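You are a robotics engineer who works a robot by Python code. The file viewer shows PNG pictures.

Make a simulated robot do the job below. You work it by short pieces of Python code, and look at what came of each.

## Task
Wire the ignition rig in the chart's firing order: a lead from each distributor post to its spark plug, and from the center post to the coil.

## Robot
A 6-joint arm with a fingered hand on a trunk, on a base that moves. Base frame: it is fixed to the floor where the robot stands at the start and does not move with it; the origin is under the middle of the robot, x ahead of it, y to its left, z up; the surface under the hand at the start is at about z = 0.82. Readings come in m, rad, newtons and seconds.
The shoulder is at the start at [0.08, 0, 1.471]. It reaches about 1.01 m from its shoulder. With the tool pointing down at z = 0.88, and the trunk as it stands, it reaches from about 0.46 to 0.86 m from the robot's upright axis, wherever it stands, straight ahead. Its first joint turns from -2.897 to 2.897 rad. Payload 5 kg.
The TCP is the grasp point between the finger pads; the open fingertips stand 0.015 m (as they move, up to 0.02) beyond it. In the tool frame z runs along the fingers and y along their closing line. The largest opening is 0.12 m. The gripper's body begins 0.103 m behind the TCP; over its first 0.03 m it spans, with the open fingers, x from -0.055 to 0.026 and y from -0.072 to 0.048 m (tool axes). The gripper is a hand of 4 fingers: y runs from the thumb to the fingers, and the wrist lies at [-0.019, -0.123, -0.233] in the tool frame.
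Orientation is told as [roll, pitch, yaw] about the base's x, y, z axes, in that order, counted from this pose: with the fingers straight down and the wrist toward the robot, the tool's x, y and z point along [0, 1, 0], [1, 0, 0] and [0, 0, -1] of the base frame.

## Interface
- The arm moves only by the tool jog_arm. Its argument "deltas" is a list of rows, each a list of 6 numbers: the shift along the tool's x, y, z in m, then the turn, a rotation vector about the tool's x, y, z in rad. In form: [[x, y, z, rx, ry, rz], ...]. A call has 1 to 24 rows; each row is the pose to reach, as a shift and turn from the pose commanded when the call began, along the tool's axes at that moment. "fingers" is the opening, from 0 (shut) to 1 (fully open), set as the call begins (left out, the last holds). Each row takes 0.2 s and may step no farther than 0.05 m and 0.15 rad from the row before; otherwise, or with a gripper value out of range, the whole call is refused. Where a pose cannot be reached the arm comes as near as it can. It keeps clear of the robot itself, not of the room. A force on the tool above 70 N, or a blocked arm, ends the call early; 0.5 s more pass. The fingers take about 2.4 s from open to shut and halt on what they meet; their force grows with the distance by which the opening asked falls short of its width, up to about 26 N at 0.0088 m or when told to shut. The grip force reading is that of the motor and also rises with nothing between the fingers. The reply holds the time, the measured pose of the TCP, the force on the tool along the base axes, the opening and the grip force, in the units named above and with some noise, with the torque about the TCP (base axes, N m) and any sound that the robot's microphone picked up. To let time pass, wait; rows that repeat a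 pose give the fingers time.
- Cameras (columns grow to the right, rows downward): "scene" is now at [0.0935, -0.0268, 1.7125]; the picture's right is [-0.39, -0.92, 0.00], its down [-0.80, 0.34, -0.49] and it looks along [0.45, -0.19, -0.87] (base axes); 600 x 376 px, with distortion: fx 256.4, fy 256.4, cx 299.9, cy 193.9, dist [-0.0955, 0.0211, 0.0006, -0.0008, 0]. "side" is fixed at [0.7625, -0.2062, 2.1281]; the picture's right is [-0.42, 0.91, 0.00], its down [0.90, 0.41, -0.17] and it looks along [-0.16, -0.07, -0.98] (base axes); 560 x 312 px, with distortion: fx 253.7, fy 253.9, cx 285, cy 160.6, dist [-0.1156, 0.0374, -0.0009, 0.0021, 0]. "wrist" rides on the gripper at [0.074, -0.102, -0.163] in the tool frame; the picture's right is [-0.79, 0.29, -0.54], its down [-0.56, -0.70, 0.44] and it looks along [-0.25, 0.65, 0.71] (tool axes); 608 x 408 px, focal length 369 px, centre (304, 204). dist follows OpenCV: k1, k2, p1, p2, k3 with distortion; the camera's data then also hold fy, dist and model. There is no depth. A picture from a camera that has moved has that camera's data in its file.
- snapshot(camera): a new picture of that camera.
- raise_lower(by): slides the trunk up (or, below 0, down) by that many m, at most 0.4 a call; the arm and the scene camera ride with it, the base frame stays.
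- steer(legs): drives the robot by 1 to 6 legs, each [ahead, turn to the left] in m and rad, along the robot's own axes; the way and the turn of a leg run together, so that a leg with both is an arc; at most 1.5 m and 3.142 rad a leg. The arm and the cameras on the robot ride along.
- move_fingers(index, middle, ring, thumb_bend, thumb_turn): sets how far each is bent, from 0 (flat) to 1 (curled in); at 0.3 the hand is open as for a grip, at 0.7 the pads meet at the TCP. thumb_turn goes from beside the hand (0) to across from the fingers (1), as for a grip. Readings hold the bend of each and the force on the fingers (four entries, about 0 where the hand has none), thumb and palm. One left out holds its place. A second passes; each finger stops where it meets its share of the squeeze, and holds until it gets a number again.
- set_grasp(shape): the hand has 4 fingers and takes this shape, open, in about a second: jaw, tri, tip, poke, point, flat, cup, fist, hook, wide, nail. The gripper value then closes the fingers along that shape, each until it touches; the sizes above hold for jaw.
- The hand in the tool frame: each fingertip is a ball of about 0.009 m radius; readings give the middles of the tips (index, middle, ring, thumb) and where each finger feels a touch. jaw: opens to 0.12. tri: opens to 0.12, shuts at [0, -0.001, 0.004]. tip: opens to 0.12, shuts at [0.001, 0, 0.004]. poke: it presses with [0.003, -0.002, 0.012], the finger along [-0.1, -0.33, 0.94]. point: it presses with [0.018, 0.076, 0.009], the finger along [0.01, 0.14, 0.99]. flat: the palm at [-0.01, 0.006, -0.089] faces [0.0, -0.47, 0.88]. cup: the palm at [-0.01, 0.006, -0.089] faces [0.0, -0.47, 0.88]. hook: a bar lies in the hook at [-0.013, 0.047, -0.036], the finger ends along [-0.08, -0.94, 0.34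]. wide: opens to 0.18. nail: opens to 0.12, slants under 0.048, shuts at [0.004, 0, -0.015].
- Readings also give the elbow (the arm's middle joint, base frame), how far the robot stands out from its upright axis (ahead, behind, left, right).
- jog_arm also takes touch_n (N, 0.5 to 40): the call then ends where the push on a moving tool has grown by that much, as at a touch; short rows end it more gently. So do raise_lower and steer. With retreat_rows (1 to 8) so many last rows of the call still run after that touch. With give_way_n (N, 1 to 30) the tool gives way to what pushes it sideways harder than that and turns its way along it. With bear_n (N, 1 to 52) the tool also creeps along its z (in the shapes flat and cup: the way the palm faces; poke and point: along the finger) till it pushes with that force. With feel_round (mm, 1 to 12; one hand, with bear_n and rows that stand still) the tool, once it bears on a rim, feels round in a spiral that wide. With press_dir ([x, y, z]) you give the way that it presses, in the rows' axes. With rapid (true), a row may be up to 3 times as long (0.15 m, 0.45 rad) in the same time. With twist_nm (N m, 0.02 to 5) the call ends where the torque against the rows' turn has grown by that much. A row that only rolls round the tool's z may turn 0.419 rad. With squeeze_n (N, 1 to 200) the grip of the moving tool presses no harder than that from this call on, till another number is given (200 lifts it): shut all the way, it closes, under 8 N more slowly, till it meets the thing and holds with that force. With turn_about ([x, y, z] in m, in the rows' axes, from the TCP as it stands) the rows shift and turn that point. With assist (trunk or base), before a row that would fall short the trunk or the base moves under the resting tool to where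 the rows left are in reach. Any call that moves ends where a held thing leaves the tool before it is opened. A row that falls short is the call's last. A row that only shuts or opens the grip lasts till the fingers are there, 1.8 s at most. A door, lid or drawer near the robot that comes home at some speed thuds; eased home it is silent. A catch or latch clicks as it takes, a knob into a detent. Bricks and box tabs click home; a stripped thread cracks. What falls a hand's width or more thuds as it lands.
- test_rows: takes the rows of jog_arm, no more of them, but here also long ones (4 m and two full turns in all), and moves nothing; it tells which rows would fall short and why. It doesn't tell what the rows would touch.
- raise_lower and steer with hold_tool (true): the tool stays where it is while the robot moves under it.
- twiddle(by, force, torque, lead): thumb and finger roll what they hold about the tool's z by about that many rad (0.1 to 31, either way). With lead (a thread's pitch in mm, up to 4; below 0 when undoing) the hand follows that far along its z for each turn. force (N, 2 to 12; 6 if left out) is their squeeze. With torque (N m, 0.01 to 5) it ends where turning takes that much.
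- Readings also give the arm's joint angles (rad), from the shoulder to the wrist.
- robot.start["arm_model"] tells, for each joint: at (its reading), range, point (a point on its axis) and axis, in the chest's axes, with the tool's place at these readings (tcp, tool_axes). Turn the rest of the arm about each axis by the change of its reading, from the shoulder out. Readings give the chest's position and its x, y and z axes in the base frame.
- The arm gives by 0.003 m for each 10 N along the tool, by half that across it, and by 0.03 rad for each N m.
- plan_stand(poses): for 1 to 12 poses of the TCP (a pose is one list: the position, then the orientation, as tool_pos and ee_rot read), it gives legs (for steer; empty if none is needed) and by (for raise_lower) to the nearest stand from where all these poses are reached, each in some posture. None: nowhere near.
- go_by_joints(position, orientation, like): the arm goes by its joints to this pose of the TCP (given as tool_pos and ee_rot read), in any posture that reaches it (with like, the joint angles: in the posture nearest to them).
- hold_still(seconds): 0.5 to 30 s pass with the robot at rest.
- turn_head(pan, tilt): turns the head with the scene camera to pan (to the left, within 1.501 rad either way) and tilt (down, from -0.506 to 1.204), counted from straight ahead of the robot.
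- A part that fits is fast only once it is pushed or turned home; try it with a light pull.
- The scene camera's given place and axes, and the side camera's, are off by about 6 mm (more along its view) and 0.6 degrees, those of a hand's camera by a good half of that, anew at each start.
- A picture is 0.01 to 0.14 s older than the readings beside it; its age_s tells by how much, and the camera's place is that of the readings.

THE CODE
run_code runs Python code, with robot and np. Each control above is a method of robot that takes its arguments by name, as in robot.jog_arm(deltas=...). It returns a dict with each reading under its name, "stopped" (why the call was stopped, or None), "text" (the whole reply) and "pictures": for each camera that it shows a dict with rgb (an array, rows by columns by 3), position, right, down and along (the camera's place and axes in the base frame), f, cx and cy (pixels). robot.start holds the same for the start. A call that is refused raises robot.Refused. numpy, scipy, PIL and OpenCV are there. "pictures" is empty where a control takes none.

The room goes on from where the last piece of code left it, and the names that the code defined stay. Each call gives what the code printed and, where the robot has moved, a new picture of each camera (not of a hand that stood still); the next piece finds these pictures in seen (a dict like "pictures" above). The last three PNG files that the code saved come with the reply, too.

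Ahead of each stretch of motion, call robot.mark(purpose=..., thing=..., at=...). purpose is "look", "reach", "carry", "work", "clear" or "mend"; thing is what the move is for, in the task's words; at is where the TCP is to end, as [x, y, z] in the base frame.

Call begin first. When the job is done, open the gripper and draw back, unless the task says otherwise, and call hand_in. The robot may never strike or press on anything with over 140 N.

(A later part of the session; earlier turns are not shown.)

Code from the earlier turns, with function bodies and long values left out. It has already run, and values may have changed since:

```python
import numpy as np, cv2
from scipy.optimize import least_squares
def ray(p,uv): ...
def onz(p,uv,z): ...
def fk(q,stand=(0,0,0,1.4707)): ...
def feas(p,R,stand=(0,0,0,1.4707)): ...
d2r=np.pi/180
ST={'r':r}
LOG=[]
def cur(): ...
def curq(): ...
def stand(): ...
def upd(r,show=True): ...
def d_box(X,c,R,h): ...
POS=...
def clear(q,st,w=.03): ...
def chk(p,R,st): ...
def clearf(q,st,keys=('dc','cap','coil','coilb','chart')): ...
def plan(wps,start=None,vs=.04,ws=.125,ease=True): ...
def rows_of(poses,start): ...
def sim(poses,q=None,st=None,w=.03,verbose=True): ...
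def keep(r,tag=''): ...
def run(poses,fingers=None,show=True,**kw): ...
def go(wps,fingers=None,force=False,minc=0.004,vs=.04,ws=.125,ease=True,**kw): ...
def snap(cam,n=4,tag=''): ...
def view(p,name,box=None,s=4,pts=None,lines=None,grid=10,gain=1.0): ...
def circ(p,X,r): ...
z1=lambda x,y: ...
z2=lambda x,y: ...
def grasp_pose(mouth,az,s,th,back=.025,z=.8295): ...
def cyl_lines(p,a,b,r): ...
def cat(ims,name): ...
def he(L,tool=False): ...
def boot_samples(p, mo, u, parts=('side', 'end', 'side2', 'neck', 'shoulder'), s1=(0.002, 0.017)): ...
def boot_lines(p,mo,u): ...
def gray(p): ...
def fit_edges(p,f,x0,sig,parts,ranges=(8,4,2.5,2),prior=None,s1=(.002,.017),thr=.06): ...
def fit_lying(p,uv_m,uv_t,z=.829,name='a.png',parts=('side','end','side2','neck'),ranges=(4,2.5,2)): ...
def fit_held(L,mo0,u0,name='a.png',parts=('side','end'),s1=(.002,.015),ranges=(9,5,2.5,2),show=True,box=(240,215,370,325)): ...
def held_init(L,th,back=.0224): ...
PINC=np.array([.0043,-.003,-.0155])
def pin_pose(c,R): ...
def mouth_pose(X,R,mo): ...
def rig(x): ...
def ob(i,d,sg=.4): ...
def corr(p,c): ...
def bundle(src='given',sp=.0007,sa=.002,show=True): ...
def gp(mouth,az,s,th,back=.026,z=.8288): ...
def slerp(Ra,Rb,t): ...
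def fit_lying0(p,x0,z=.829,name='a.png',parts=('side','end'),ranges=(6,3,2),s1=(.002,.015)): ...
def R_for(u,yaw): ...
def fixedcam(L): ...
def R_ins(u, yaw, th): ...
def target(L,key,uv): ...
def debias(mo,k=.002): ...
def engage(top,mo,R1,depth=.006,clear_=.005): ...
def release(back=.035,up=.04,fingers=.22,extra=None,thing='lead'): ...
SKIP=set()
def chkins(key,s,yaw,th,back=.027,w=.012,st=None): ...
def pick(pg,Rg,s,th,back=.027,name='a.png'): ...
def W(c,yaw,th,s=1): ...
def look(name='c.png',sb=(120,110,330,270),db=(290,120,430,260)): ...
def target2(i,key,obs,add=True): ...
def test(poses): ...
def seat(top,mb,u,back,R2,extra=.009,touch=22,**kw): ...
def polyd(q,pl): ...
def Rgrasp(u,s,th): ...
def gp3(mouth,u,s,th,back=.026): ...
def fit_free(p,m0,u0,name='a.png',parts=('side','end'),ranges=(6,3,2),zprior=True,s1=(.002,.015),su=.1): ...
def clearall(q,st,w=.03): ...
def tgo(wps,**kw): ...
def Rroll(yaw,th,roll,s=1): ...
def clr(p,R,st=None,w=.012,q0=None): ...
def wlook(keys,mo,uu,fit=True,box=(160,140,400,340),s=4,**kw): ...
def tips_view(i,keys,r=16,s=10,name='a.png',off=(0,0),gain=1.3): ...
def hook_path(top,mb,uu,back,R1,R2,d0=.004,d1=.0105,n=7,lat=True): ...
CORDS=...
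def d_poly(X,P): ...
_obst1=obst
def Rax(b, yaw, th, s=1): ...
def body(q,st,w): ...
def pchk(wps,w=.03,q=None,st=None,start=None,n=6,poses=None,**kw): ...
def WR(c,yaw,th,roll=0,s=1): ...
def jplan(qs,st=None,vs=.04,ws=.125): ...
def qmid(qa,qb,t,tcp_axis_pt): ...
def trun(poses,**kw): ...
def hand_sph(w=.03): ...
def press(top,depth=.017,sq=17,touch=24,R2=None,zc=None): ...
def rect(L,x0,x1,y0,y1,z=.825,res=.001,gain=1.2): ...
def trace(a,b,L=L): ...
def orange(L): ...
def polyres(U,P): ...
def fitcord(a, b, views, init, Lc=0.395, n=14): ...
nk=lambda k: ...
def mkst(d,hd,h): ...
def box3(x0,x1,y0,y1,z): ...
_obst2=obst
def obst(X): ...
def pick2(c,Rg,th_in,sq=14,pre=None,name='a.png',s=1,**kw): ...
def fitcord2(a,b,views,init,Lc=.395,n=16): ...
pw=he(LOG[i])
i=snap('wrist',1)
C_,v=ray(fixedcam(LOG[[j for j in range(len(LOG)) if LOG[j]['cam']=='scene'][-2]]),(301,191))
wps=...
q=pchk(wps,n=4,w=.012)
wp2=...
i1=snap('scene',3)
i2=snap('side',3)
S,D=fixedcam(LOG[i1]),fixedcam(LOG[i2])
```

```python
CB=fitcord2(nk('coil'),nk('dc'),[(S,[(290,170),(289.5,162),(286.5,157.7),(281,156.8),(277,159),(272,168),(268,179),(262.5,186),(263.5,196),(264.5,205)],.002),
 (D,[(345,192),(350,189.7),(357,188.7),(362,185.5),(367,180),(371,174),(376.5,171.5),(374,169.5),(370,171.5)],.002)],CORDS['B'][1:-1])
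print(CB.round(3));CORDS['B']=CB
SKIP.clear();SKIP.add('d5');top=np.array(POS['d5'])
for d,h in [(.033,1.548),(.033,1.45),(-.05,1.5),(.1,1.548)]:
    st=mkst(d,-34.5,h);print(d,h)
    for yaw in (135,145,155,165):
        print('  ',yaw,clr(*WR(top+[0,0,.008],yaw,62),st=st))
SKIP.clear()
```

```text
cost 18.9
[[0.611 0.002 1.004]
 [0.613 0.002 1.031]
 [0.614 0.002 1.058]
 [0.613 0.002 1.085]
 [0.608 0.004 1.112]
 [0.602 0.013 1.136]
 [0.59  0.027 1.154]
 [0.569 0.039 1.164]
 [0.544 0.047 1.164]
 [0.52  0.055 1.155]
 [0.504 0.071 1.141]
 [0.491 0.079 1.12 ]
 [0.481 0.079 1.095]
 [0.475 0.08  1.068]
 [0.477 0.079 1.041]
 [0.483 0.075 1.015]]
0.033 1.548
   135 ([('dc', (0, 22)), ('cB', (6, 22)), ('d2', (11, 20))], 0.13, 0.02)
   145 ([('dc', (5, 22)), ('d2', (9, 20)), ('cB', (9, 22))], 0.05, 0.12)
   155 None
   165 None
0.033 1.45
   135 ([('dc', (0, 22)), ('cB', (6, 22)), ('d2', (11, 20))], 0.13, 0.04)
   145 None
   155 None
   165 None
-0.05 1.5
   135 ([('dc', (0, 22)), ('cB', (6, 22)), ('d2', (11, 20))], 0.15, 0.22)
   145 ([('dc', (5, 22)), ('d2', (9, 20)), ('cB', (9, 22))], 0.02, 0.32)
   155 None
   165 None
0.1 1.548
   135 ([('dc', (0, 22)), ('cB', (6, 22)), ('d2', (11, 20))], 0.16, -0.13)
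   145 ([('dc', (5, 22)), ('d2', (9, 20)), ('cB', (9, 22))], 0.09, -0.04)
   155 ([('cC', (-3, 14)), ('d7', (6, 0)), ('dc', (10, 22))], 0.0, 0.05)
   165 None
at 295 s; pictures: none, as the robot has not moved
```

```python
def lying(mu_side,nk_side,mu_sc=None,nk_sc=None):
    a=onz(D,mu_side,.829);b=onz(D,nk_side,.829)
    if mu_sc: a=(a+onz(S,mu_sc,.829))/2;b=(b+onz(S,nk_sc,.829))/2
    u=(a-b)/np.linalg.norm(a-b);print(a.round(4),'az',round(np.arctan2(u[1],u[0])/d2r),'len',round(np.linalg.norm(a-b),3));return a,u
mL,uL=lying((241,96.3),(247.7,100),(462,263.3),(451,261.5))
cL=mL-.026*uL;az=np.arctan2(uL[1],uL[0])/d2r
p,R=cur();c0=p+R@PINC
rel=[(p-[0,0,.002],R),(p-[0,0,.004],R),(p-[0,0,.004],R)]
wps=[WR(c0+[0,0,.04],-12,-3),WR((.42,-.36,.92),-70,-8),WR((.39,-.52,.91),-140,-16),WR(cL+[0,0,.04],az-90,-22)]
poses=rel+plan(wps,start=rel[-1],vs=.04,ws=.14)
q=pchk(None,poses=poses,n=4)
gL=WR(cL,az-90,-22);q=pchk([gL],q=q,start=wps[-1],n=3)
wp3=[WR(cL+[0,.003,.03],az-90,-22),WR((.385,-.55,1.0),-150,-15),WR((.43,-.45,1.16),-85,-5,8),WR((.46,-.36,1.28),-15,15,12),WR((.44,-.27,1.33),55,48,5),WR((.37,-.13,1.35),112,75),WR((.345,.08,1.35),148,80),WR((.38,.30,1.34),172,78),WR((.425,.39,1.29),175,75)]
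for g in wp3: print(clr(*g))
pchk(wp3,q=q,start=gL,n=3,w=.012)
```

```text
[ 0.3369 -0.6625  0.829 ] az -98 len 0.044
rows 28 bad [25, 26, 27] marg 0.36 jump 0.23 q2min -0.34 [('table', (3, 24, 1)), ('board', (56, 24, 0)), ('chart', (90, 20, 2)), ('p2', (95, 16, 2))] qend [ 0.31  0.64  0.57 -0.65 -1.52  2.64]
rows 2 bad [0, 1] marg 0.35 jump 0.02 q2min 0.6 [('table', (35, 24, 1)), ('chartback', (173, 15, 1)), ('chart', (176, 15, 1))] qend [ 0.31  0.6   0.57 -0.63 -1.48  2.65]
None
([('table', (170, 24)), ('chartback', (216, 3)), ('chart', (221, 16))], 0.32, 0.31)
([('p2', (256, 34)), ('railR', (273, 34)), ('chart', (274, 19))], 0.36, 0.14)
([('p2', (262, 34)), ('railR', (283, 34)), ('chart', (286, 0))], 0.08, 0.27)
None
None
([('cB', (232, 3)), ('p2', (262, 34)), ('cC', (275, 16))], 0.0, 0.02)
([('cB', (141, 16)), ('dc', (190, 33)), ('cC', (212, 32))], 0.21, 0.3)
([('cB', (111, 32)), ('dc', (165, 33)), ('cA', (190, 16))], 0.26, 0.42)
rows 59 bad [0, 1, 2, 3, 4, 5, 6, 7, 8, 9, 10, 11, 12, 13, 14, 15, 16, 17, 18, 19, 20, 21, 29, 30, 31, 32, 33, 34, 35, 36, 43, 44, 45, 46, 47, 48] marg 0.0 jump 3.22 q2min 0.02 [('table', (50, 24, 0)), ('cB', (111, 32, 58)), ('dc', (165, 33, 58))] qend [-1.11  0.42  1.8   1.44 -1.75 -2.34]
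at 295 s; pictures: none, as the robot has not moved
```

```python
st=stand();dz=.125;stL=tuple(st[:3])+(st[3]-dz,);stH=tuple(st[:3])+(1.556,)
print(clr(*gL,st=stL,w=.033))
wps=[WR(c0+[0,0,.045],-14,-3),WR((.42,-.36,.96),-75,-8),WR((.385,-.53,1.0),-145,-16),WR(cL+[0,0,.035+dz],az-90,-22)]
poses=rel+plan(wps,start=rel[-1],vs=.04,ws=.14)
q=pchk(None,poses=poses,n=3)
s0=(gL[0]+[0,0,.14],gL[1])
wp3=[WR((.385,-.55,1.02),-130,-14),WR((.42,-.48,1.07),-55,-3),WR((.44,-.43,1.12),20,18),WR((.44,-.37,1.21),78,50),WR((.415,-.26,1.31),118,72),WR((.365,-.11,1.35),140,80),WR((.345,.08,1.35),160,80),WR((.38,.30,1.34),176,78),WR((.425,.39,1.29),176,75)]
for g in wp3: print(clr(*g,st=stH))
q=pchk(wp3,q=feas(*gL,stL),st=stH,start=s0,n=3,w=.012,vs=.04,ws=.14)
```

```text
([('table', (-1, 24)), ('chartback', (125, 15)), ('chart', (131, 15))], 0.4, 0.71)
rows 28 bad [] marg 0.26 jump 0.21 q2min -0.35 [('table', (3, 24, 1)), ('board', (56, 24, 0)), ('chart', (90, 20, 2))] qend [ 0.31  0.66  0.81 -0.7  -1.73  2.48]
([('table', (190, 24)), ('chartback', (232, 3)), ('chart', (238, 16))], 0.48, 0.22)
([('chartback', (233, 24)), ('chart', (234, 0)), ('table', (239, 24))], 0.58, 0.13)
([('chart', (211, 1)), ('chartback', (242, 0)), ('p2', (285, 34))], 0.28, 0.22)
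None
None
None
None
([('cB', (139, 16)), ('dc', (190, 33)), ('cC', (208, 32))], 0.16, 0.31)
([('cB', (113, 32)), ('dc', (168, 33)), ('cA', (190, 16))], 0.25, 0.42)
rows 59 bad [34, 35, 36, 37, 38, 39, 40, 41, 42, 43, 44, 45, 46, 47, 48, 49] marg 0.0 jump 0.2 q2min 0.1 [('cB', (113, 32, 58)), ('table', (143, 24, 0)), ('dc', (168, 33, 58))] qend [-1.11  0.42  1.78  1.45 -1.76 -2.37]
at 295 s; pictures: none, as the robot has not moved
```

```python
LO=np.array([-2.862,-1.152,.035,-2.862,-2.007,-3.002]);HI=np.array([2.862,2.164,2.566,2.862,2.007,3.002])
def optpath(route,q0,qe,st,tol=.012,grav=True,m=.12,q2min=-.3,init=None,obs=False,w=.012):
    # route: pinch points between the fixed first and last joint postures
    n=len(route);route=np.array(route,float);tol=np.broadcast_to(tol,(n,))
    Q0=np.array([q0+(qe-q0)*t for t in np.linspace(0,1,n+2)[1:-1]]) if init is None else np.array(init)
    def res(x):
        Q=np.vstack([q0,x.reshape(n,6),qe]);e=[(np.diff(Q,axis=0)*[1,1,1,1,1,.7]).ravel()/.5,np.diff(Q,2,axis=0).ravel()/.6]
        for k in range(n):
            p,R=fk(Q[k+1],st)[:2];e.append((p+R@PINC-route[k])/tol[k]*3);g=-R[2]
            if grav:e.append([max(0,.1-g[2])*20,max(0,abs(g[1])-.55)*20,max(0,-.55-g[0])*20])
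            if obs:
                X,rad=body(Q[k+1],st,w);e.append([max(0,.025-min((v-rad).min() for v in obst(X).values()))*300])
        return np.concatenate(e)
    lo=np.tile(np.maximum(LO+m,[-9,q2min,-9,-9,-9,-9]),n);hi=np.tile(HI-m,n)
    r=least_squares(res,np.clip(Q0.ravel(),lo+1e-4,hi-1e-4),bounds=(lo,hi),max_nfev=80);Q=r.x.reshape(n,6)
    for k in range(n):
        p,R=fk(Q[k],st)[:2];print(Q[k].round(2),(p+R@PINC).round(3),'g',(-R[2]).round(2),'yaw',round(np.arctan2(R[1,1],R[0,1])/d2r))
    return [q0]+list(Q)+[qe]
qa=feas(*gL,stL);qe=feas(*WR((.425,.39,1.29),165,70),stH);print(qa.round(2),qe.round(2))
route=[(.385,-.55,1.02),(.42,-.48,1.08),(.44,-.43,1.14),(.44,-.37,1.22),(.415,-.26,1.31),(.365,-.11,1.35),(.345,.08,1.35),(.38,.28,1.34)]
QS=optpath(route,qa,qe,stH,tol=[.04,.04,.04,.03,.02,.012,.012,.015])
```

```text
[ 0.31  0.71  0.62 -0.69 -1.61  2.57] [-1.14  0.36  1.94  1.28 -1.67 -2.19]
[ 0.29  0.45  1.38 -0.43 -1.89  1.83] [ 0.387 -0.553  1.017] g [-0.07  0.23  0.97] yaw -161
[ 0.35  0.29  1.82 -0.08 -1.89  1.17] [ 0.421 -0.481  1.079] g [-0.18  0.46  0.87] yaw -117
[ 0.42  0.24  2.02  0.29 -1.86  0.63] [ 0.44 -0.43  1.14] g [-0.42  0.38  0.82] yaw -73
[ 0.51  0.22  2.19  0.73 -1.86  0.21] [ 0.44 -0.37  1.22] g [-0.55  0.04  0.83] yaw -39
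[ 0.58  0.17  2.37  1.3  -1.87  0.  ] [ 0.415 -0.26   1.31 ] g [-0.55 -0.36  0.75] yaw -11
[ 0.45  0.04  2.45  1.77 -1.89 -0.03] [ 0.366 -0.11   1.35 ] g [-0.57 -0.57  0.6 ] yaw 16
[-0.28  0.09  2.45  1.72 -1.89 -0.1 ] [0.345 0.08  1.35 ] g [-0.48 -0.58  0.66] yaw 61
[-0.94  0.32  2.21  1.43 -1.77 -1.07] [0.38 0.28 1.34] g [ 0.42 -0.56  0.72] yaw 134
at 295 s; pictures: none, as the robot has not moved
```

```python
robot.mark(purpose='clear',thing='lead laid on the table',at=wps[0][0].tolist())
r=trun(rel+plan([wps[0]],start=rel[-1],vs=.02,ease=False),fingers=.28)
robot.mark(purpose='reach',thing='boot of the lead for plug 5',at=gL[0].tolist())
r=tgo(wps[1:],force=True,vs=.04,ws=.14)
r=upd(robot.raise_lower(by=-dz))
i=snap('wrist',1);view(LOG[i]['p'],'b.png',(0,0,608,408),1.5,grid=40)
pw=he(LOG[i]);mL,uL=fit_free(pw,mL,uL,ranges=(16,8,4,2))
```

```text
would fall short: row 4, 5, 6, 7 (row 4: the arm would meet the robot's body; short by 0.006 m and 0.017 rad; the last pose is in reach with the trunk moved by -0.2 m; with assist the robot looks for a place from which the rows are in reach)
Traceback (most recent call last):
  File "code167", line 2, in <module>
    r=trun(rel+plan([wps[0]],start=rel[-1],vs=.02,ease=False),fingers=.28)
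  File "code105", line 4, in trun
    if 'every row' not in t: print(t);raise RuntimeError('not run')
                                      ^^^^^^^^^^^^^^^^^^^^^^^^^^^^^
RuntimeError: not run
at 295 s; pictures: scene, wrist, side
```

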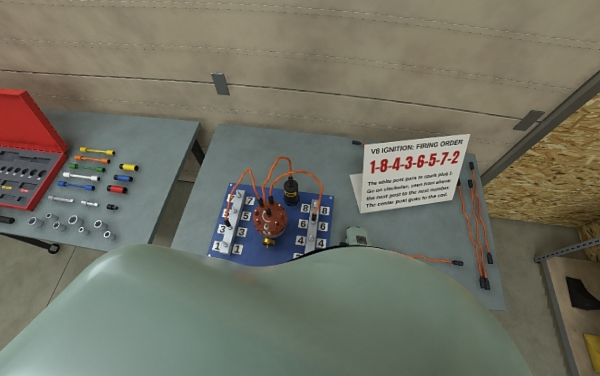

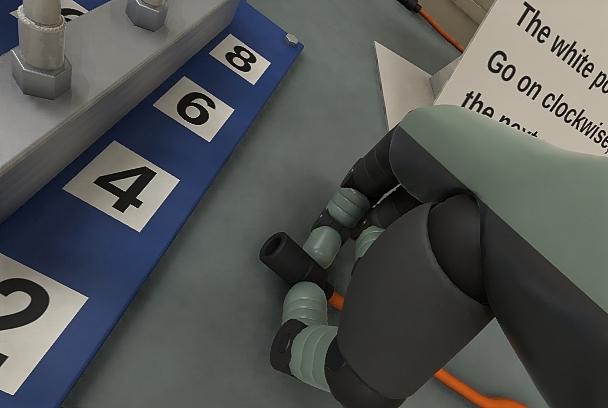

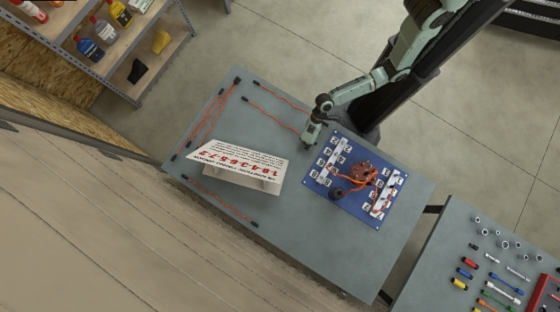

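```python
wps=[WR(c0+[0,-.018,.04],-8,-15),WR((.415,-.37,.96),-60,-14),WR((.385,-.53,1.0),-140,-17),WR(cL+[0,0,.035+dz],az-90,-22)]
poses=rel+plan([wps[0]],start=rel[-1],vs=.02,ease=False)
q=pchk(None,poses=poses,n=2);pchk(wps[1:],q=q,start=wps[0],n=2)
robot.mark(purpose='clear',thing='lead laid on the table',at=wps[0][0].tolist())
r=trun(poses,fingers=.28)
robot.mark(purpose='reach',thing='boot of the lead for plug 5',at=gL[0].tolist())
r=tgo(wps[1:],force=True,vs=.04,ws=.14)
r=upd(robot.raise_lower(by=-dz))
i=snap('wrist',1);view(LOG[i]['p'],'b.png',(0,0,608,408),1.5,grid=40)
pw=he(LOG[i]);mL,uL=fit_free(pw,mL,uL,ranges=(16,8,4,2))
```

```text
rows 6 bad [] marg 0.79 jump 0.11 q2min -0.28 [('table', (3, 24, 1)), ('board', (56, 24, 0))] qend [ 0.29 -0.19  1.7   0.64 -1.22 -0.8 ]
rows 27 bad [] marg 0.27 jump 0.16 q2min -0.21 [('table', (55, 24, 0)), ('chart', (99, 20, 0))] qend [ 0.31  0.66  0.81 -0.7  -1.73  2.48]
t 296.6 stop None p [0.4123, -0.2338, 0.8615] e [0.258, -0.002, -0.145] F [0.6, 0.0, -0.2] w 0.034 g 0.2 q [0.29, -0.199, 0.0, 1.71, 0.639, -1.213, -0.799] h 1.5481
   | joints allow a turn about the tool's z of: [2.443, -1.745]
rows 24 bad [] margin 0.27 jump 0.18 clear (0.063, 'table', 'tDist', 0) qend [ 0.31  0.66  0.82 -0.7  -1.73  2.48]
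t 302.0 stop None p [0.3388, -0.6367, 0.9724] e [0.385, 0.0, 3.006] F [0.5, -0.3, -0.7] w 0.034 g 0.0 q [0.305, 0.661, 0.0, 0.819, -0.696, -1.726, 2.478] h 1.5481
   | joints allow a turn about the tool's z of: [0.524, -5.236]
t 304.1 stop None p [0.3373, -0.6373, 0.8477] e [0.385, 0.0, 3.004] F [0.5, 0.6, -0.4] w 0.034 g 0.0 q [0.304, 0.661, 0.0, 0.819, -0.696, -1.728, 2.478] h 1.4235
mouth [ 0.3371 -0.6654  0.8287] az -100.0 pitch 1.0 (24, 25, 0.16)
at 304 s; pictures: scene, wrist, side, b.png, a.png
```

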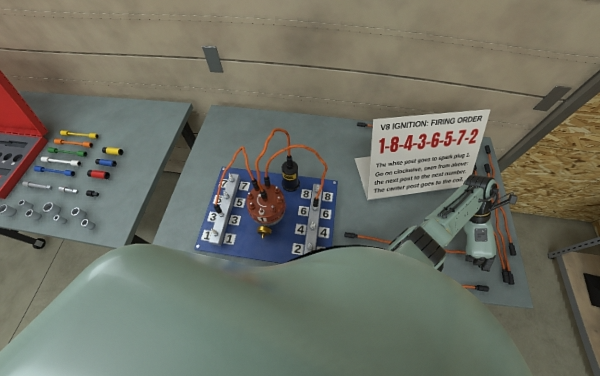

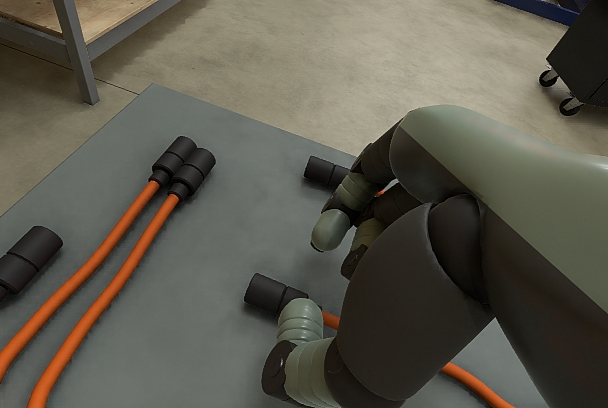

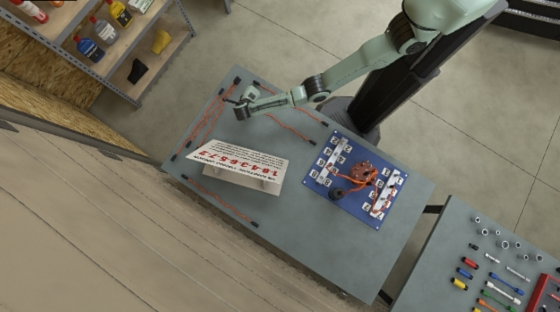

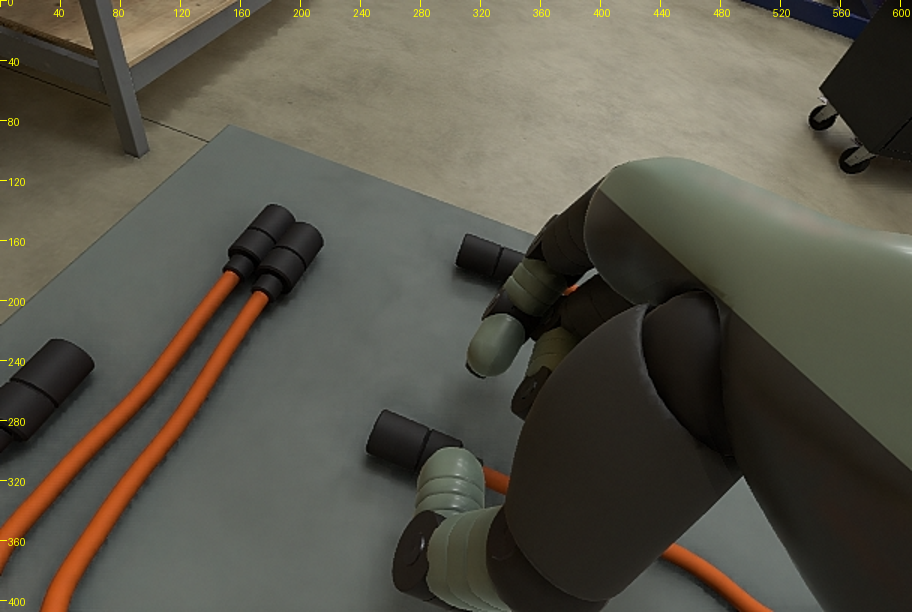

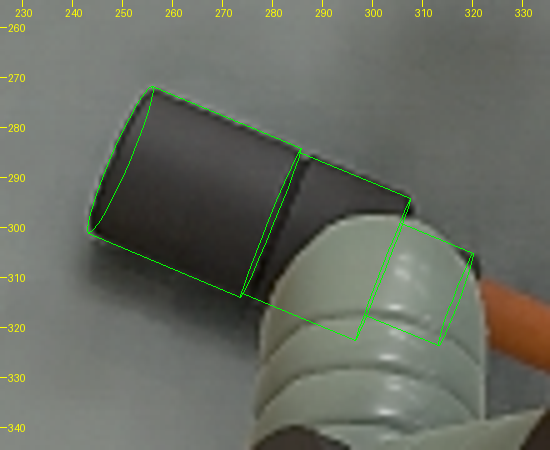

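```python
iEF=i
def pick3(c,Rg,th_in,pre=None,name='a.png',s=1,z0=.8335,**kw):
    c=np.array(c,float);g=pin_pose(np.r_[c[:2],z0],Rg);p,R=cur()
    if (p+R@PINC)[2]>z0+.012:
        r=run(plan(([pre] if pre else [])+[pin_pose(np.r_[c[:2],z0+.003],Rg)],vs=.012,ws=.06,ease=False),show=False)
    r=run([pin_pose(np.r_[c[:2],z],Rg) for z in (z0,z0-.0025,z0-.005,z0-.0075)],touch_n=2.5,show=False)
    p,R=cur();t=p+np.array(r['fingertips'])@R.T;print('touch',bool(r['stopped']),t[[0,3]].round(4).tolist(),'F',r['wrist_force'])
    r=upd(robot.jog_arm(deltas=[[0]*6]*5,fingers=0,squeeze_n=9,bear_n=2,press_dir=(R.T@[0,0,-1]).tolist()))
    if r['grasp_force']<7.5: r=upd(robot.jog_arm(deltas=[[0]*6]*3,fingers=0,squeeze_n=9))
    i=snap('wrist',1,'picked')
    return fit_held(LOG[i],*held_init(LOG[i],s*th_in*d2r,.026),name,ranges=(10,5,2.5,2),**kw)[:2]
cL=mL-.0262*uL;az=np.arctan2(uL[1],uL[0])/d2r;Rg=Rroll(az-90,-23,1);print(cL,clr(*pin_pose(cL,Rg),w=.033))
mo,uu=pick3(cL,Rg,67,pre=pin_pose(cL+[0,0,.016],Rg))
```

```text
[ 0.3416 -0.6396  0.8291] ([('table', (-1, 24)), ('chartback', (117, 15)), ('chart', (123, 15))], 0.34, 0.78)
touch True [[0.314, -0.6327, 0.8308], [0.367, -0.6413, 0.8319]] F [0.7, 0.0, 0.3]
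t 309.5 stop None p [0.3392, -0.64, 0.815] e [0.403, -0.014, 2.963] F [-0.2, 0.8, 2.8] w 0.0102 g 7.5 q [0.297, 0.78, 0.0, 0.48, -0.695, -1.59, 2.662] h 1.4236
   | mean force: [-0.25, 0.67, 2.67]
   | touch: [[0.0055, 0.0065, -0.0159], -, -, [0.002, -0.0126, -0.0139]]
   | joints allow a turn about the tool's z of: [0.175, -4.887]
held mouth [ 0.029  -0.0046 -0.0025] u [ 0.9087 -0.0349  0.4159] th 65.4 uy -2.0 back 0.0281 off [-0.0005  0.0004  0.001 ] (19, 25, 0.09)
at 309 s; pictures: scene, wrist, side, a.png
```

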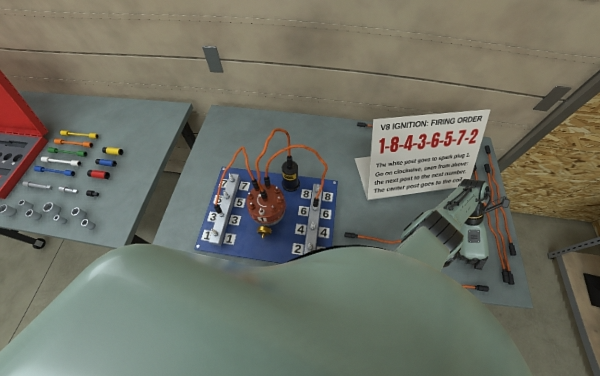

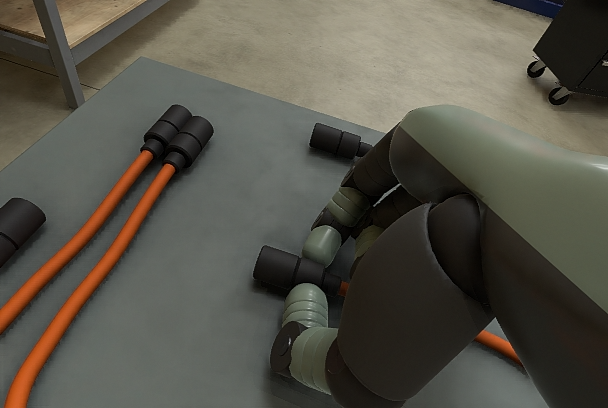

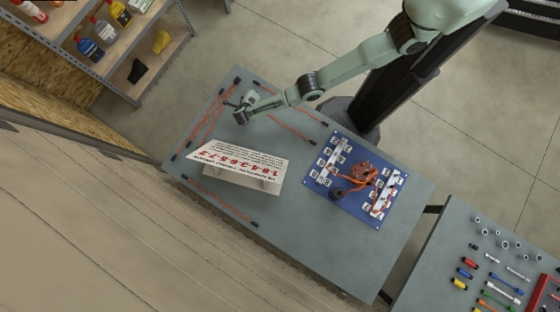

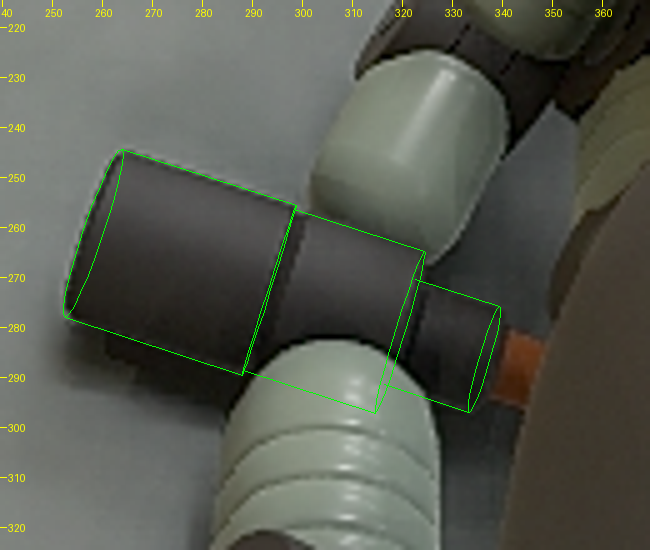

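```python
import inspect, time
print(cur(), curq(), stand())
print(ST.keys())
print(np.round(QS,2)); print(stH)
```

```text
(array([ 0.3392, -0.64  ,  0.815 ]), array([[-0.158 , -0.984 , -0.0823],
       [-0.9062,  0.1776, -0.3837],
       [ 0.3921,  0.014 , -0.9198]])) [ 0.297  0.78   0.48  -0.695 -1.59   2.662] (0.029, -0.0191, np.float64(-0.6022306950388261), 1.4236)
dict_keys(['r'])
[[ 0.31  0.71  0.62 -0.69 -1.61  2.57]
 [ 0.29  0.45  1.38 -0.43 -1.89  1.83]
 [ 0.35  0.29  1.82 -0.08 -1.89  1.17]
 [ 0.42  0.24  2.02  0.29 -1.86  0.63]
 [ 0.51  0.22  2.19  0.73 -1.86  0.21]
 [ 0.58  0.17  2.37  1.3  -1.87  0.  ]
 [ 0.45  0.04  2.45  1.77 -1.89 -0.03]
 [-0.28  0.09  2.45  1.72 -1.89 -0.1 ]
 [-0.94  0.32  2.21  1.43 -1.77 -1.07]
 [-1.14  0.36  1.94  1.28 -1.67 -2.19]]
(0.0284, -0.0197, np.float64(-0.6022873461349643), 1.556)
at 309 s; pictures: none, as the robot has not moved
```

```python
i1=snap('scene',2);i2=snap('side',2);i3=snap('wrist',2)
view(LOG[i1]['p'],'a.png',None,2.2,grid=40)
view(LOG[i2]['p'],'b.png',(120,60,460,300),4,grid=20)
view(LOG[i3]['p'],'c.png',None,1.6,grid=40)
```

```text
at 309 s; pictures: a.png, b.png, c.png
```

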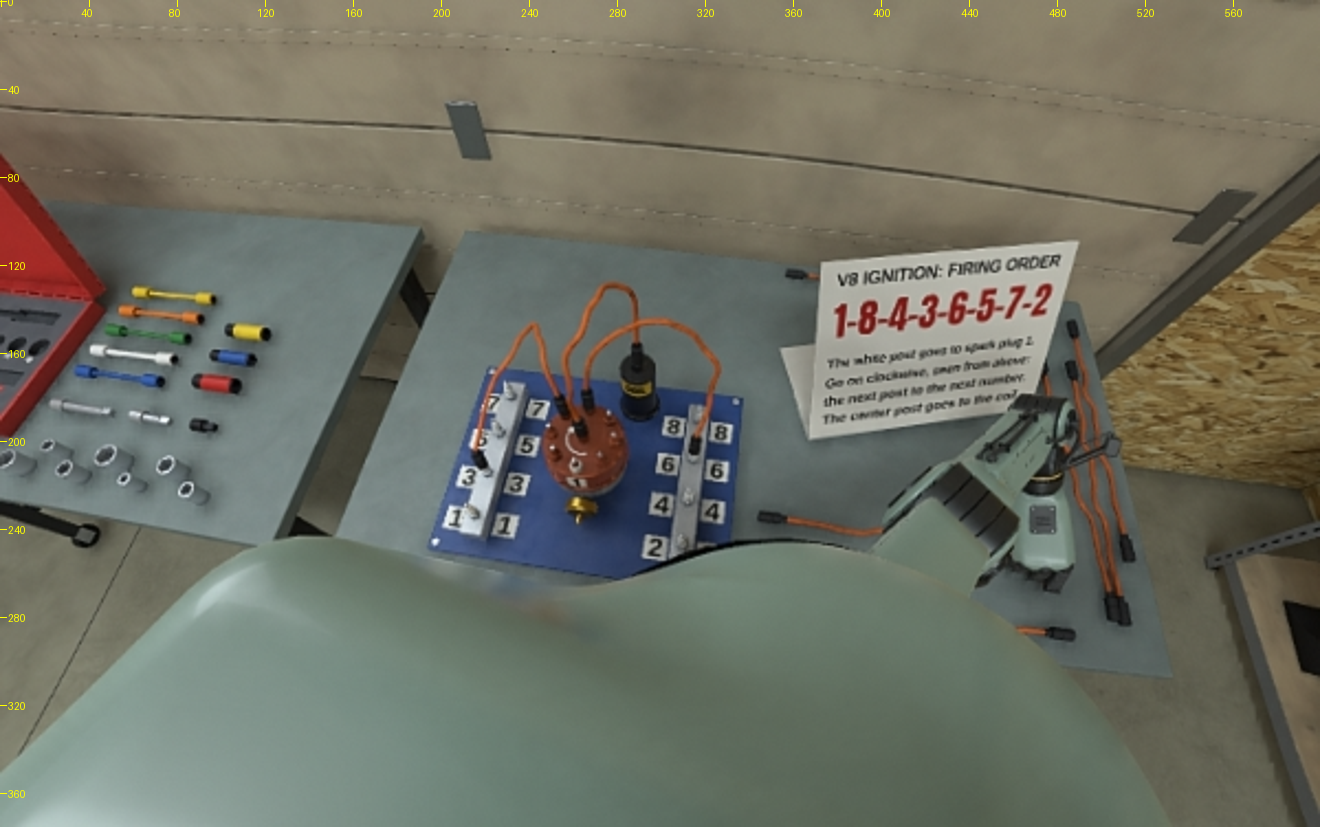

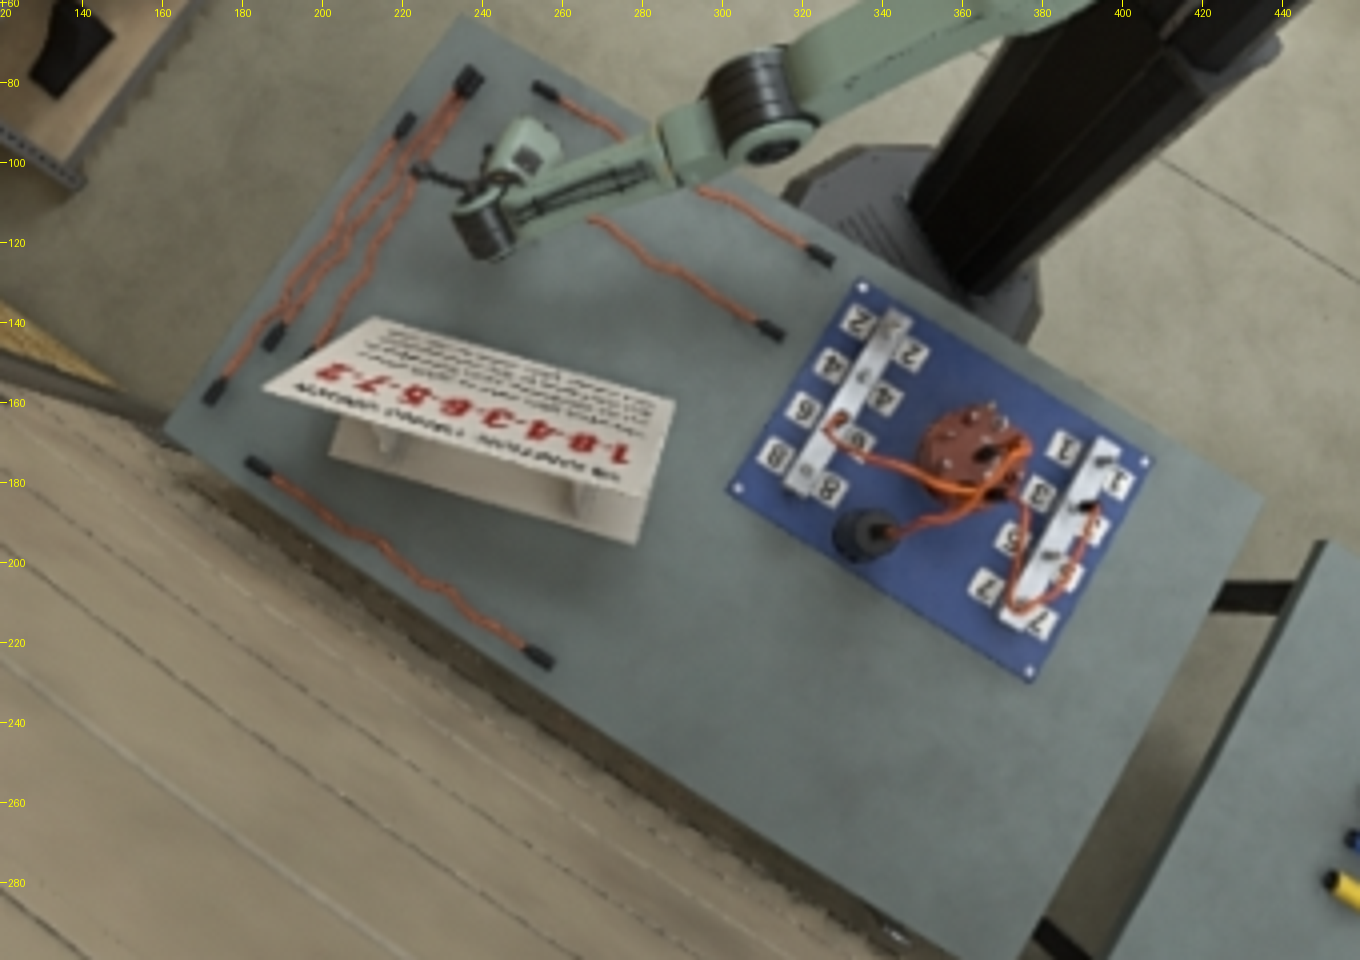

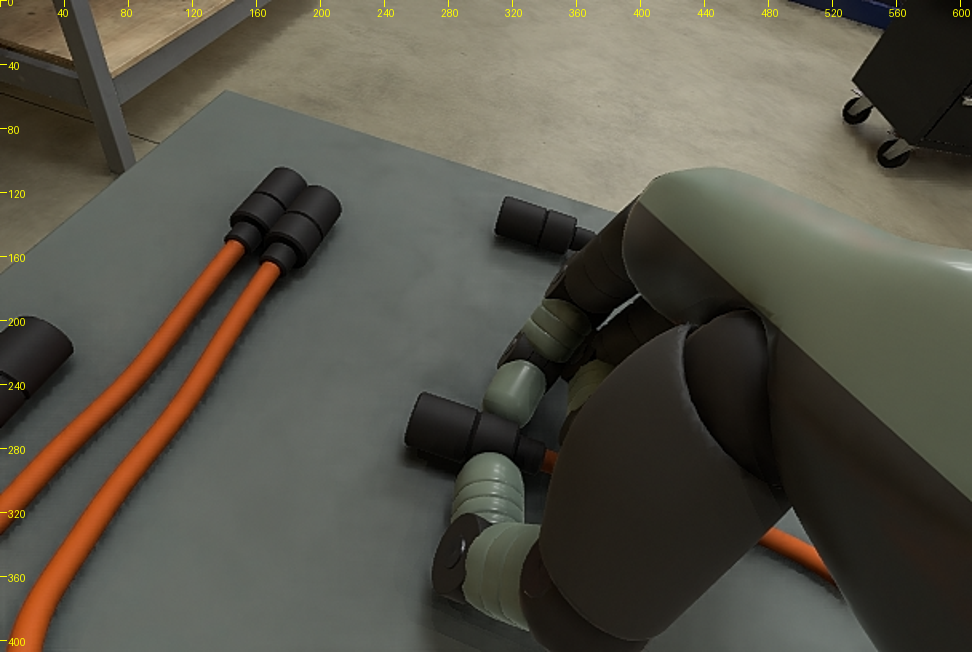

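```python
for q in QS:
    p,R=fk(q,stH)[:2];print(np.round(q,2),(p+R@PINC).round(3),'yaw',round(np.arctan2(R[1,1],R[0,1])/d2r),'boot',(R@uu).round(2))
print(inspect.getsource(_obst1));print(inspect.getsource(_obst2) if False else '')
print(ST['r']['text'])
```

```text
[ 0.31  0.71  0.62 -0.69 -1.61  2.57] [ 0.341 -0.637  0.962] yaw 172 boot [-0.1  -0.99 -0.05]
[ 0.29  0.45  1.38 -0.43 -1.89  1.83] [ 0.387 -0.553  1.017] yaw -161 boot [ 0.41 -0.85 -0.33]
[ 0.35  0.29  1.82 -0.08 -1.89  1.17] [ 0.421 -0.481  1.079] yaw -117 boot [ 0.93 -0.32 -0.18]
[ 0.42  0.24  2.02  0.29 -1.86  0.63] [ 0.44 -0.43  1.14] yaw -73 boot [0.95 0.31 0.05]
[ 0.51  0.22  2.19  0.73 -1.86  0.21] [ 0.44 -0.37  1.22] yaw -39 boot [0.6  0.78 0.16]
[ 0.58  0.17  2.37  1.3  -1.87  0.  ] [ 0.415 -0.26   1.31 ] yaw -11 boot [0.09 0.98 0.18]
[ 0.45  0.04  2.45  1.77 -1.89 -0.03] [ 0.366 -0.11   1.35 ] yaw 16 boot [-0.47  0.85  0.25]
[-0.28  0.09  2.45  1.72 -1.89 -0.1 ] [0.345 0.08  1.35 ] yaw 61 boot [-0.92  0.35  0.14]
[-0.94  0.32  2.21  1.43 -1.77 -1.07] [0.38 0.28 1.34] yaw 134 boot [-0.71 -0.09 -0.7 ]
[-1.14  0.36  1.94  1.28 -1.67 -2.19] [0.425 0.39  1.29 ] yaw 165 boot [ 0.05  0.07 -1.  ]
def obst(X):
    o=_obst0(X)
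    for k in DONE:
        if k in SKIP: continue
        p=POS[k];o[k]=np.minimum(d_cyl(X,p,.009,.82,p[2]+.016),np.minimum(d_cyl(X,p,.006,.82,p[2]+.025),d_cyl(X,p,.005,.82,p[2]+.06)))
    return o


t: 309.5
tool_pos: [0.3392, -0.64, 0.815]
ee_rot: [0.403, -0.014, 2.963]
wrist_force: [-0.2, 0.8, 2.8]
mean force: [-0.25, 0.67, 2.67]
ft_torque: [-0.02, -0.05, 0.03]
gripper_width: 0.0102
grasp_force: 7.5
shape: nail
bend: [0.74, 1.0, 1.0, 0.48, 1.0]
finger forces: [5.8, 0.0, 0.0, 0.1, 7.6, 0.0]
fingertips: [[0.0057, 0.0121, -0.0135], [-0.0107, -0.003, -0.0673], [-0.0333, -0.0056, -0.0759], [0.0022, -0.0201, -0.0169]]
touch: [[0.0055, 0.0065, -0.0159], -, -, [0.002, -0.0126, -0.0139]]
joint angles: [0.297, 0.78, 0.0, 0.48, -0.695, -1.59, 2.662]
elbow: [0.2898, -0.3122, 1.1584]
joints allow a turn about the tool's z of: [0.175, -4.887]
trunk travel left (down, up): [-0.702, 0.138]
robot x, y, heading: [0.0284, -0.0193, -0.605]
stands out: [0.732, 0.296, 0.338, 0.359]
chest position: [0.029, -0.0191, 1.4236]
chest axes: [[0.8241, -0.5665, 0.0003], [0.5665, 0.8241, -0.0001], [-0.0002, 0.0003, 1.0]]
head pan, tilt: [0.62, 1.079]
at 309 s; pictures: none, as the robot has not moved
```

```python
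robot.mark(purpose='carry',thing='lead for post 5',at=[0.425,0.39,1.29])
p,R=cur()
r=run([(p+[0,0,z],R) for z in (.004,.010,.018)],fingers=0,squeeze_n=13)
if r['grasp_force']>5 and r['gripper_width']>.008:
    r=upd(robot.raise_lower(by=0.13))
    i=snap('wrist',1);mo,uu,im=fit_held(LOG[i],mo,uu,'a.png')
    qs=[curq()]+list(QS[1:]);poses=jplan(qs);pchk(None,poses=poses,w=.012)
    print(stand())
```

```text
t 310.5 stop None p [0.3397, -0.6387, 0.8319] e [0.401, -0.016, 2.962] F [-0.1, -0.2, -0.1] w 0.0089 g 5.4 q [0.297, 0.73, 0.0, 0.632, -0.698, -1.67, 2.595] h 1.4236
   | touch: [[0.0053, 0.0062, -0.0136], -, -, [0.0024, -0.0114, -0.0155]]
   | joints allow a turn about the tool's z of: [0.349, -5.061]
t 312.7 stop None p [0.3399, -0.6387, 0.961] e [0.396, -0.016, 2.96] F [-0.3, -0.1, 0.7] w 0.0088 g 6.2 q [0.298, 0.733, 0.0, 0.627, -0.695, -1.67, 2.592] h 1.5525
   | touch: [[0.005, 0.0058, -0.0149], -, -, [0.003, -0.0108, -0.0162]]
held mouth [ 0.0299 -0.0041 -0.0031] u [ 0.9412 -0.0383  0.3358] th 70.4 uy -2.2 back 0.0278 off [-0.0008  0.0002  0.0024] (22, 25, 0.08)
rows 57 bad [] marg 0.12 jump 0.17 q2min 0.05 [('cB', (131, 32, 56)), ('table', (151, 24, 0)), ('dc', (179, 33, 56)), ('chart', (201, 15, 0)), ('cA', (206, 16, 56)), ('d3', (208, 33, 56))] qend [-1.14  0.36  1.94  1.28 -1.67 -2.19]
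(0.0289, -0.0204, np.float64(-0.6022306950388261), 1.5525)
at 313 s; pictures: scene, wrist, side, a.png
```

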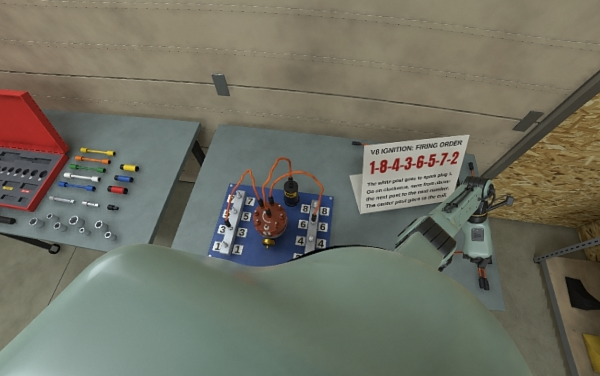

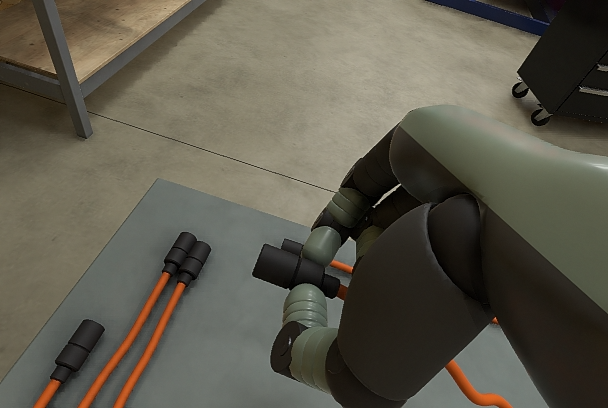

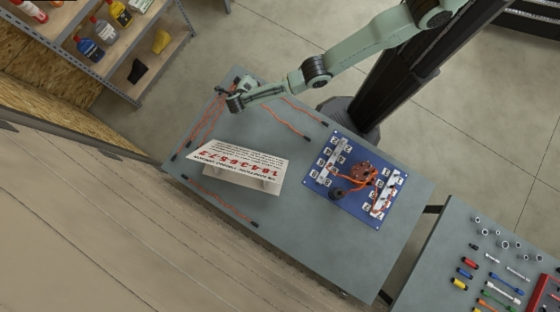

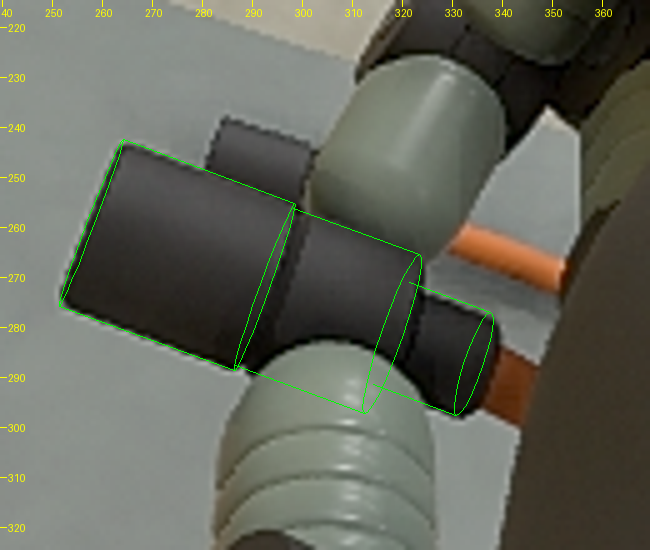

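```python
r=trun(poses)
i=snap('wrist',1);mo,uu,im=fit_held(LOG[i],mo,uu,'a.png')
i1,i2=look('c.png',sb=(100,90,340,290),db=(280,100,460,280))
```

```text
would fall short: row 11 (row 11: joint 3 at its end (1 is at the shoulder); short by 0.099 m and 5.603 rad; another posture of the arm reaches the last pose; with assist the robot looks for a place from which the rows are in reach)
Traceback (most recent call last):
  File "code176", line 1, in <module>
    r=trun(poses)
  File "code105", line 4, in trun
    if 'every row' not in t: print(t);raise RuntimeError('not run')
                                      ^^^^^^^^^^^^^^^^^^^^^^^^^^^^^
RuntimeError: not run
at 313 s; pictures: scene, wrist, side
```

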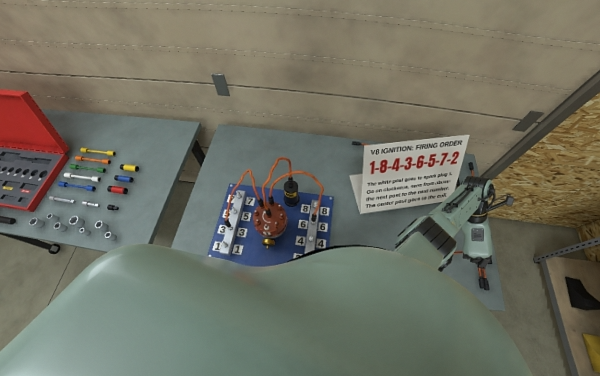

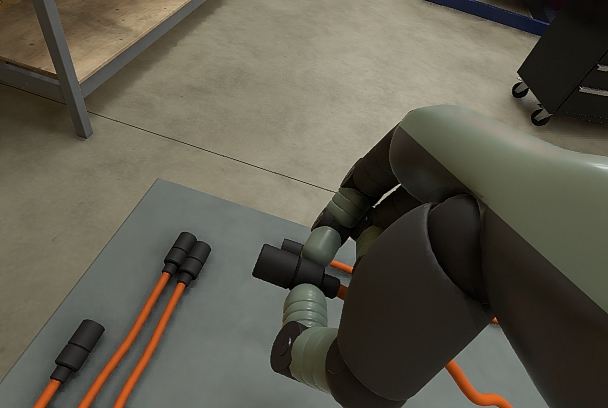

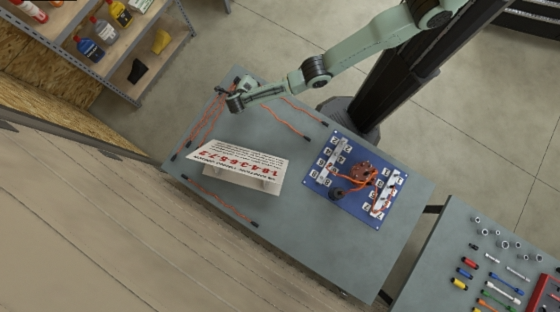

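```python
def rows_unw(poses,start):
    rows=np.array(rows_of(poses,start));prev=np.zeros(3)
    for r_ in rows:
        v=r_[3:];n=np.linalg.norm(v)
        if n>1e-6:
            alt=v*(1-2*np.pi/n)
            if np.linalg.norm(alt-prev)<np.linalg.norm(v-prev): r_[3:]=alt
        prev=r_[3:].copy()
    return rows.tolist()
def test(poses):
    sub=poses[::max(1,int(np.ceil(len(poses)/23)))]+[poses[-1]]
    return robot.test_rows(deltas=rows_unw(sub[:24],cur()))['text'].split('\n')[0]
def trun(poses,**kw):
    t=test(poses)
    if 'every row' not in t: print(t);raise RuntimeError('not run')
    return run(poses,**kw)
print(test(poses[:46]));print(test(poses))
```

```text
every row is in reach
every row is in reach
at 313 s; pictures: scene, wrist, side
```

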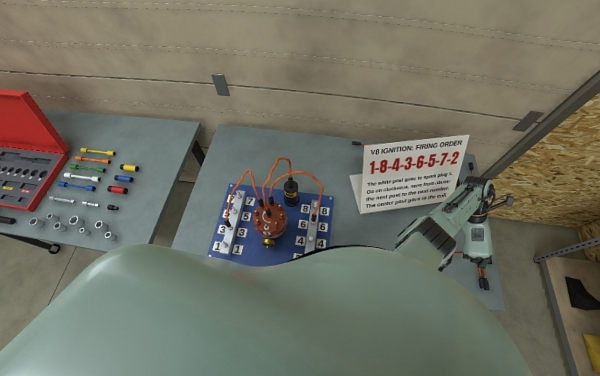

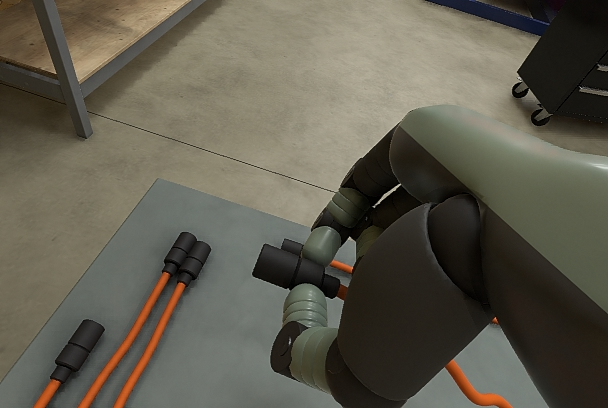

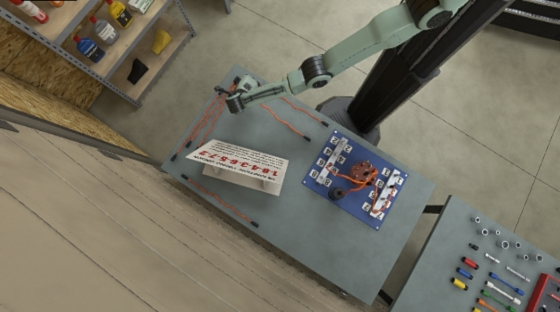

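```python
r=run(poses)
i=snap('wrist',1);mo,uu,im=fit_held(LOG[i],mo,uu,'a.png')
i1,i2=look('c.png',sb=(100,90,340,290),db=(280,100,460,280))
```

```text
t 317.1 stop None p [0.4438, -0.4179, 1.1341] e [0.495, 0.344, -1.159] F [0.1, -0.3, -0.9] w 0.0093 g 6.0 q [0.435, 0.241, 0.0, 2.046, 0.36, -1.862, 0.541] h 1.5525
   | touch: [[0.0049, 0.0058, -0.0136], -, -, [0.004, -0.0105, -0.016]]
   | joints allow a turn about the tool's z of: [0.349, -1.745]
t 322.1 stop None p [0.3625, 0.0477, 1.335] e [0.674, -0.611, 0.862] F [-0.1, -0.6, -1.0] w 0.0099 g 6.0 q [-0.105, 0.075, 0.0, 2.449, 1.74, -1.89, -0.072] h 1.5526
   | touch: [[0.0046, 0.0059, -0.0151], -, -, [0.0049, -0.0104, -0.0155]]
   | joints allow a turn about the tool's z of: [0.175, -0.698]
t 326.6 stop stopped in row 19: the held thing left the tool; the commanded pose is now the measured one p [0.4206, 0.407, 1.2832] e [-1.202, -0.021, 2.878] F [-0.5, 0.7, -0.5] w 0.0 g 2.0 q [-1.143, 0.36, 0.0, 1.944, 1.285, -1.669, -2.161] h 1.5526
   | joints allow a turn about the tool's z of: [1.92, -0.698]
   | heard: thud
   | stopped in row 19: the held thing left the tool; the commanded pose is now the measured one
held mouth [ 0.0294 -0.0069 -0.0058] u [ 0.9432 -0.1905  0.2721] th 73.9 uy -11.0 back 0.0271 off [-0.0005  0.0002  0.0018] (14, 25, 0.51)
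at 327 s; pictures: scene, wrist, side, a.png, c.png
```

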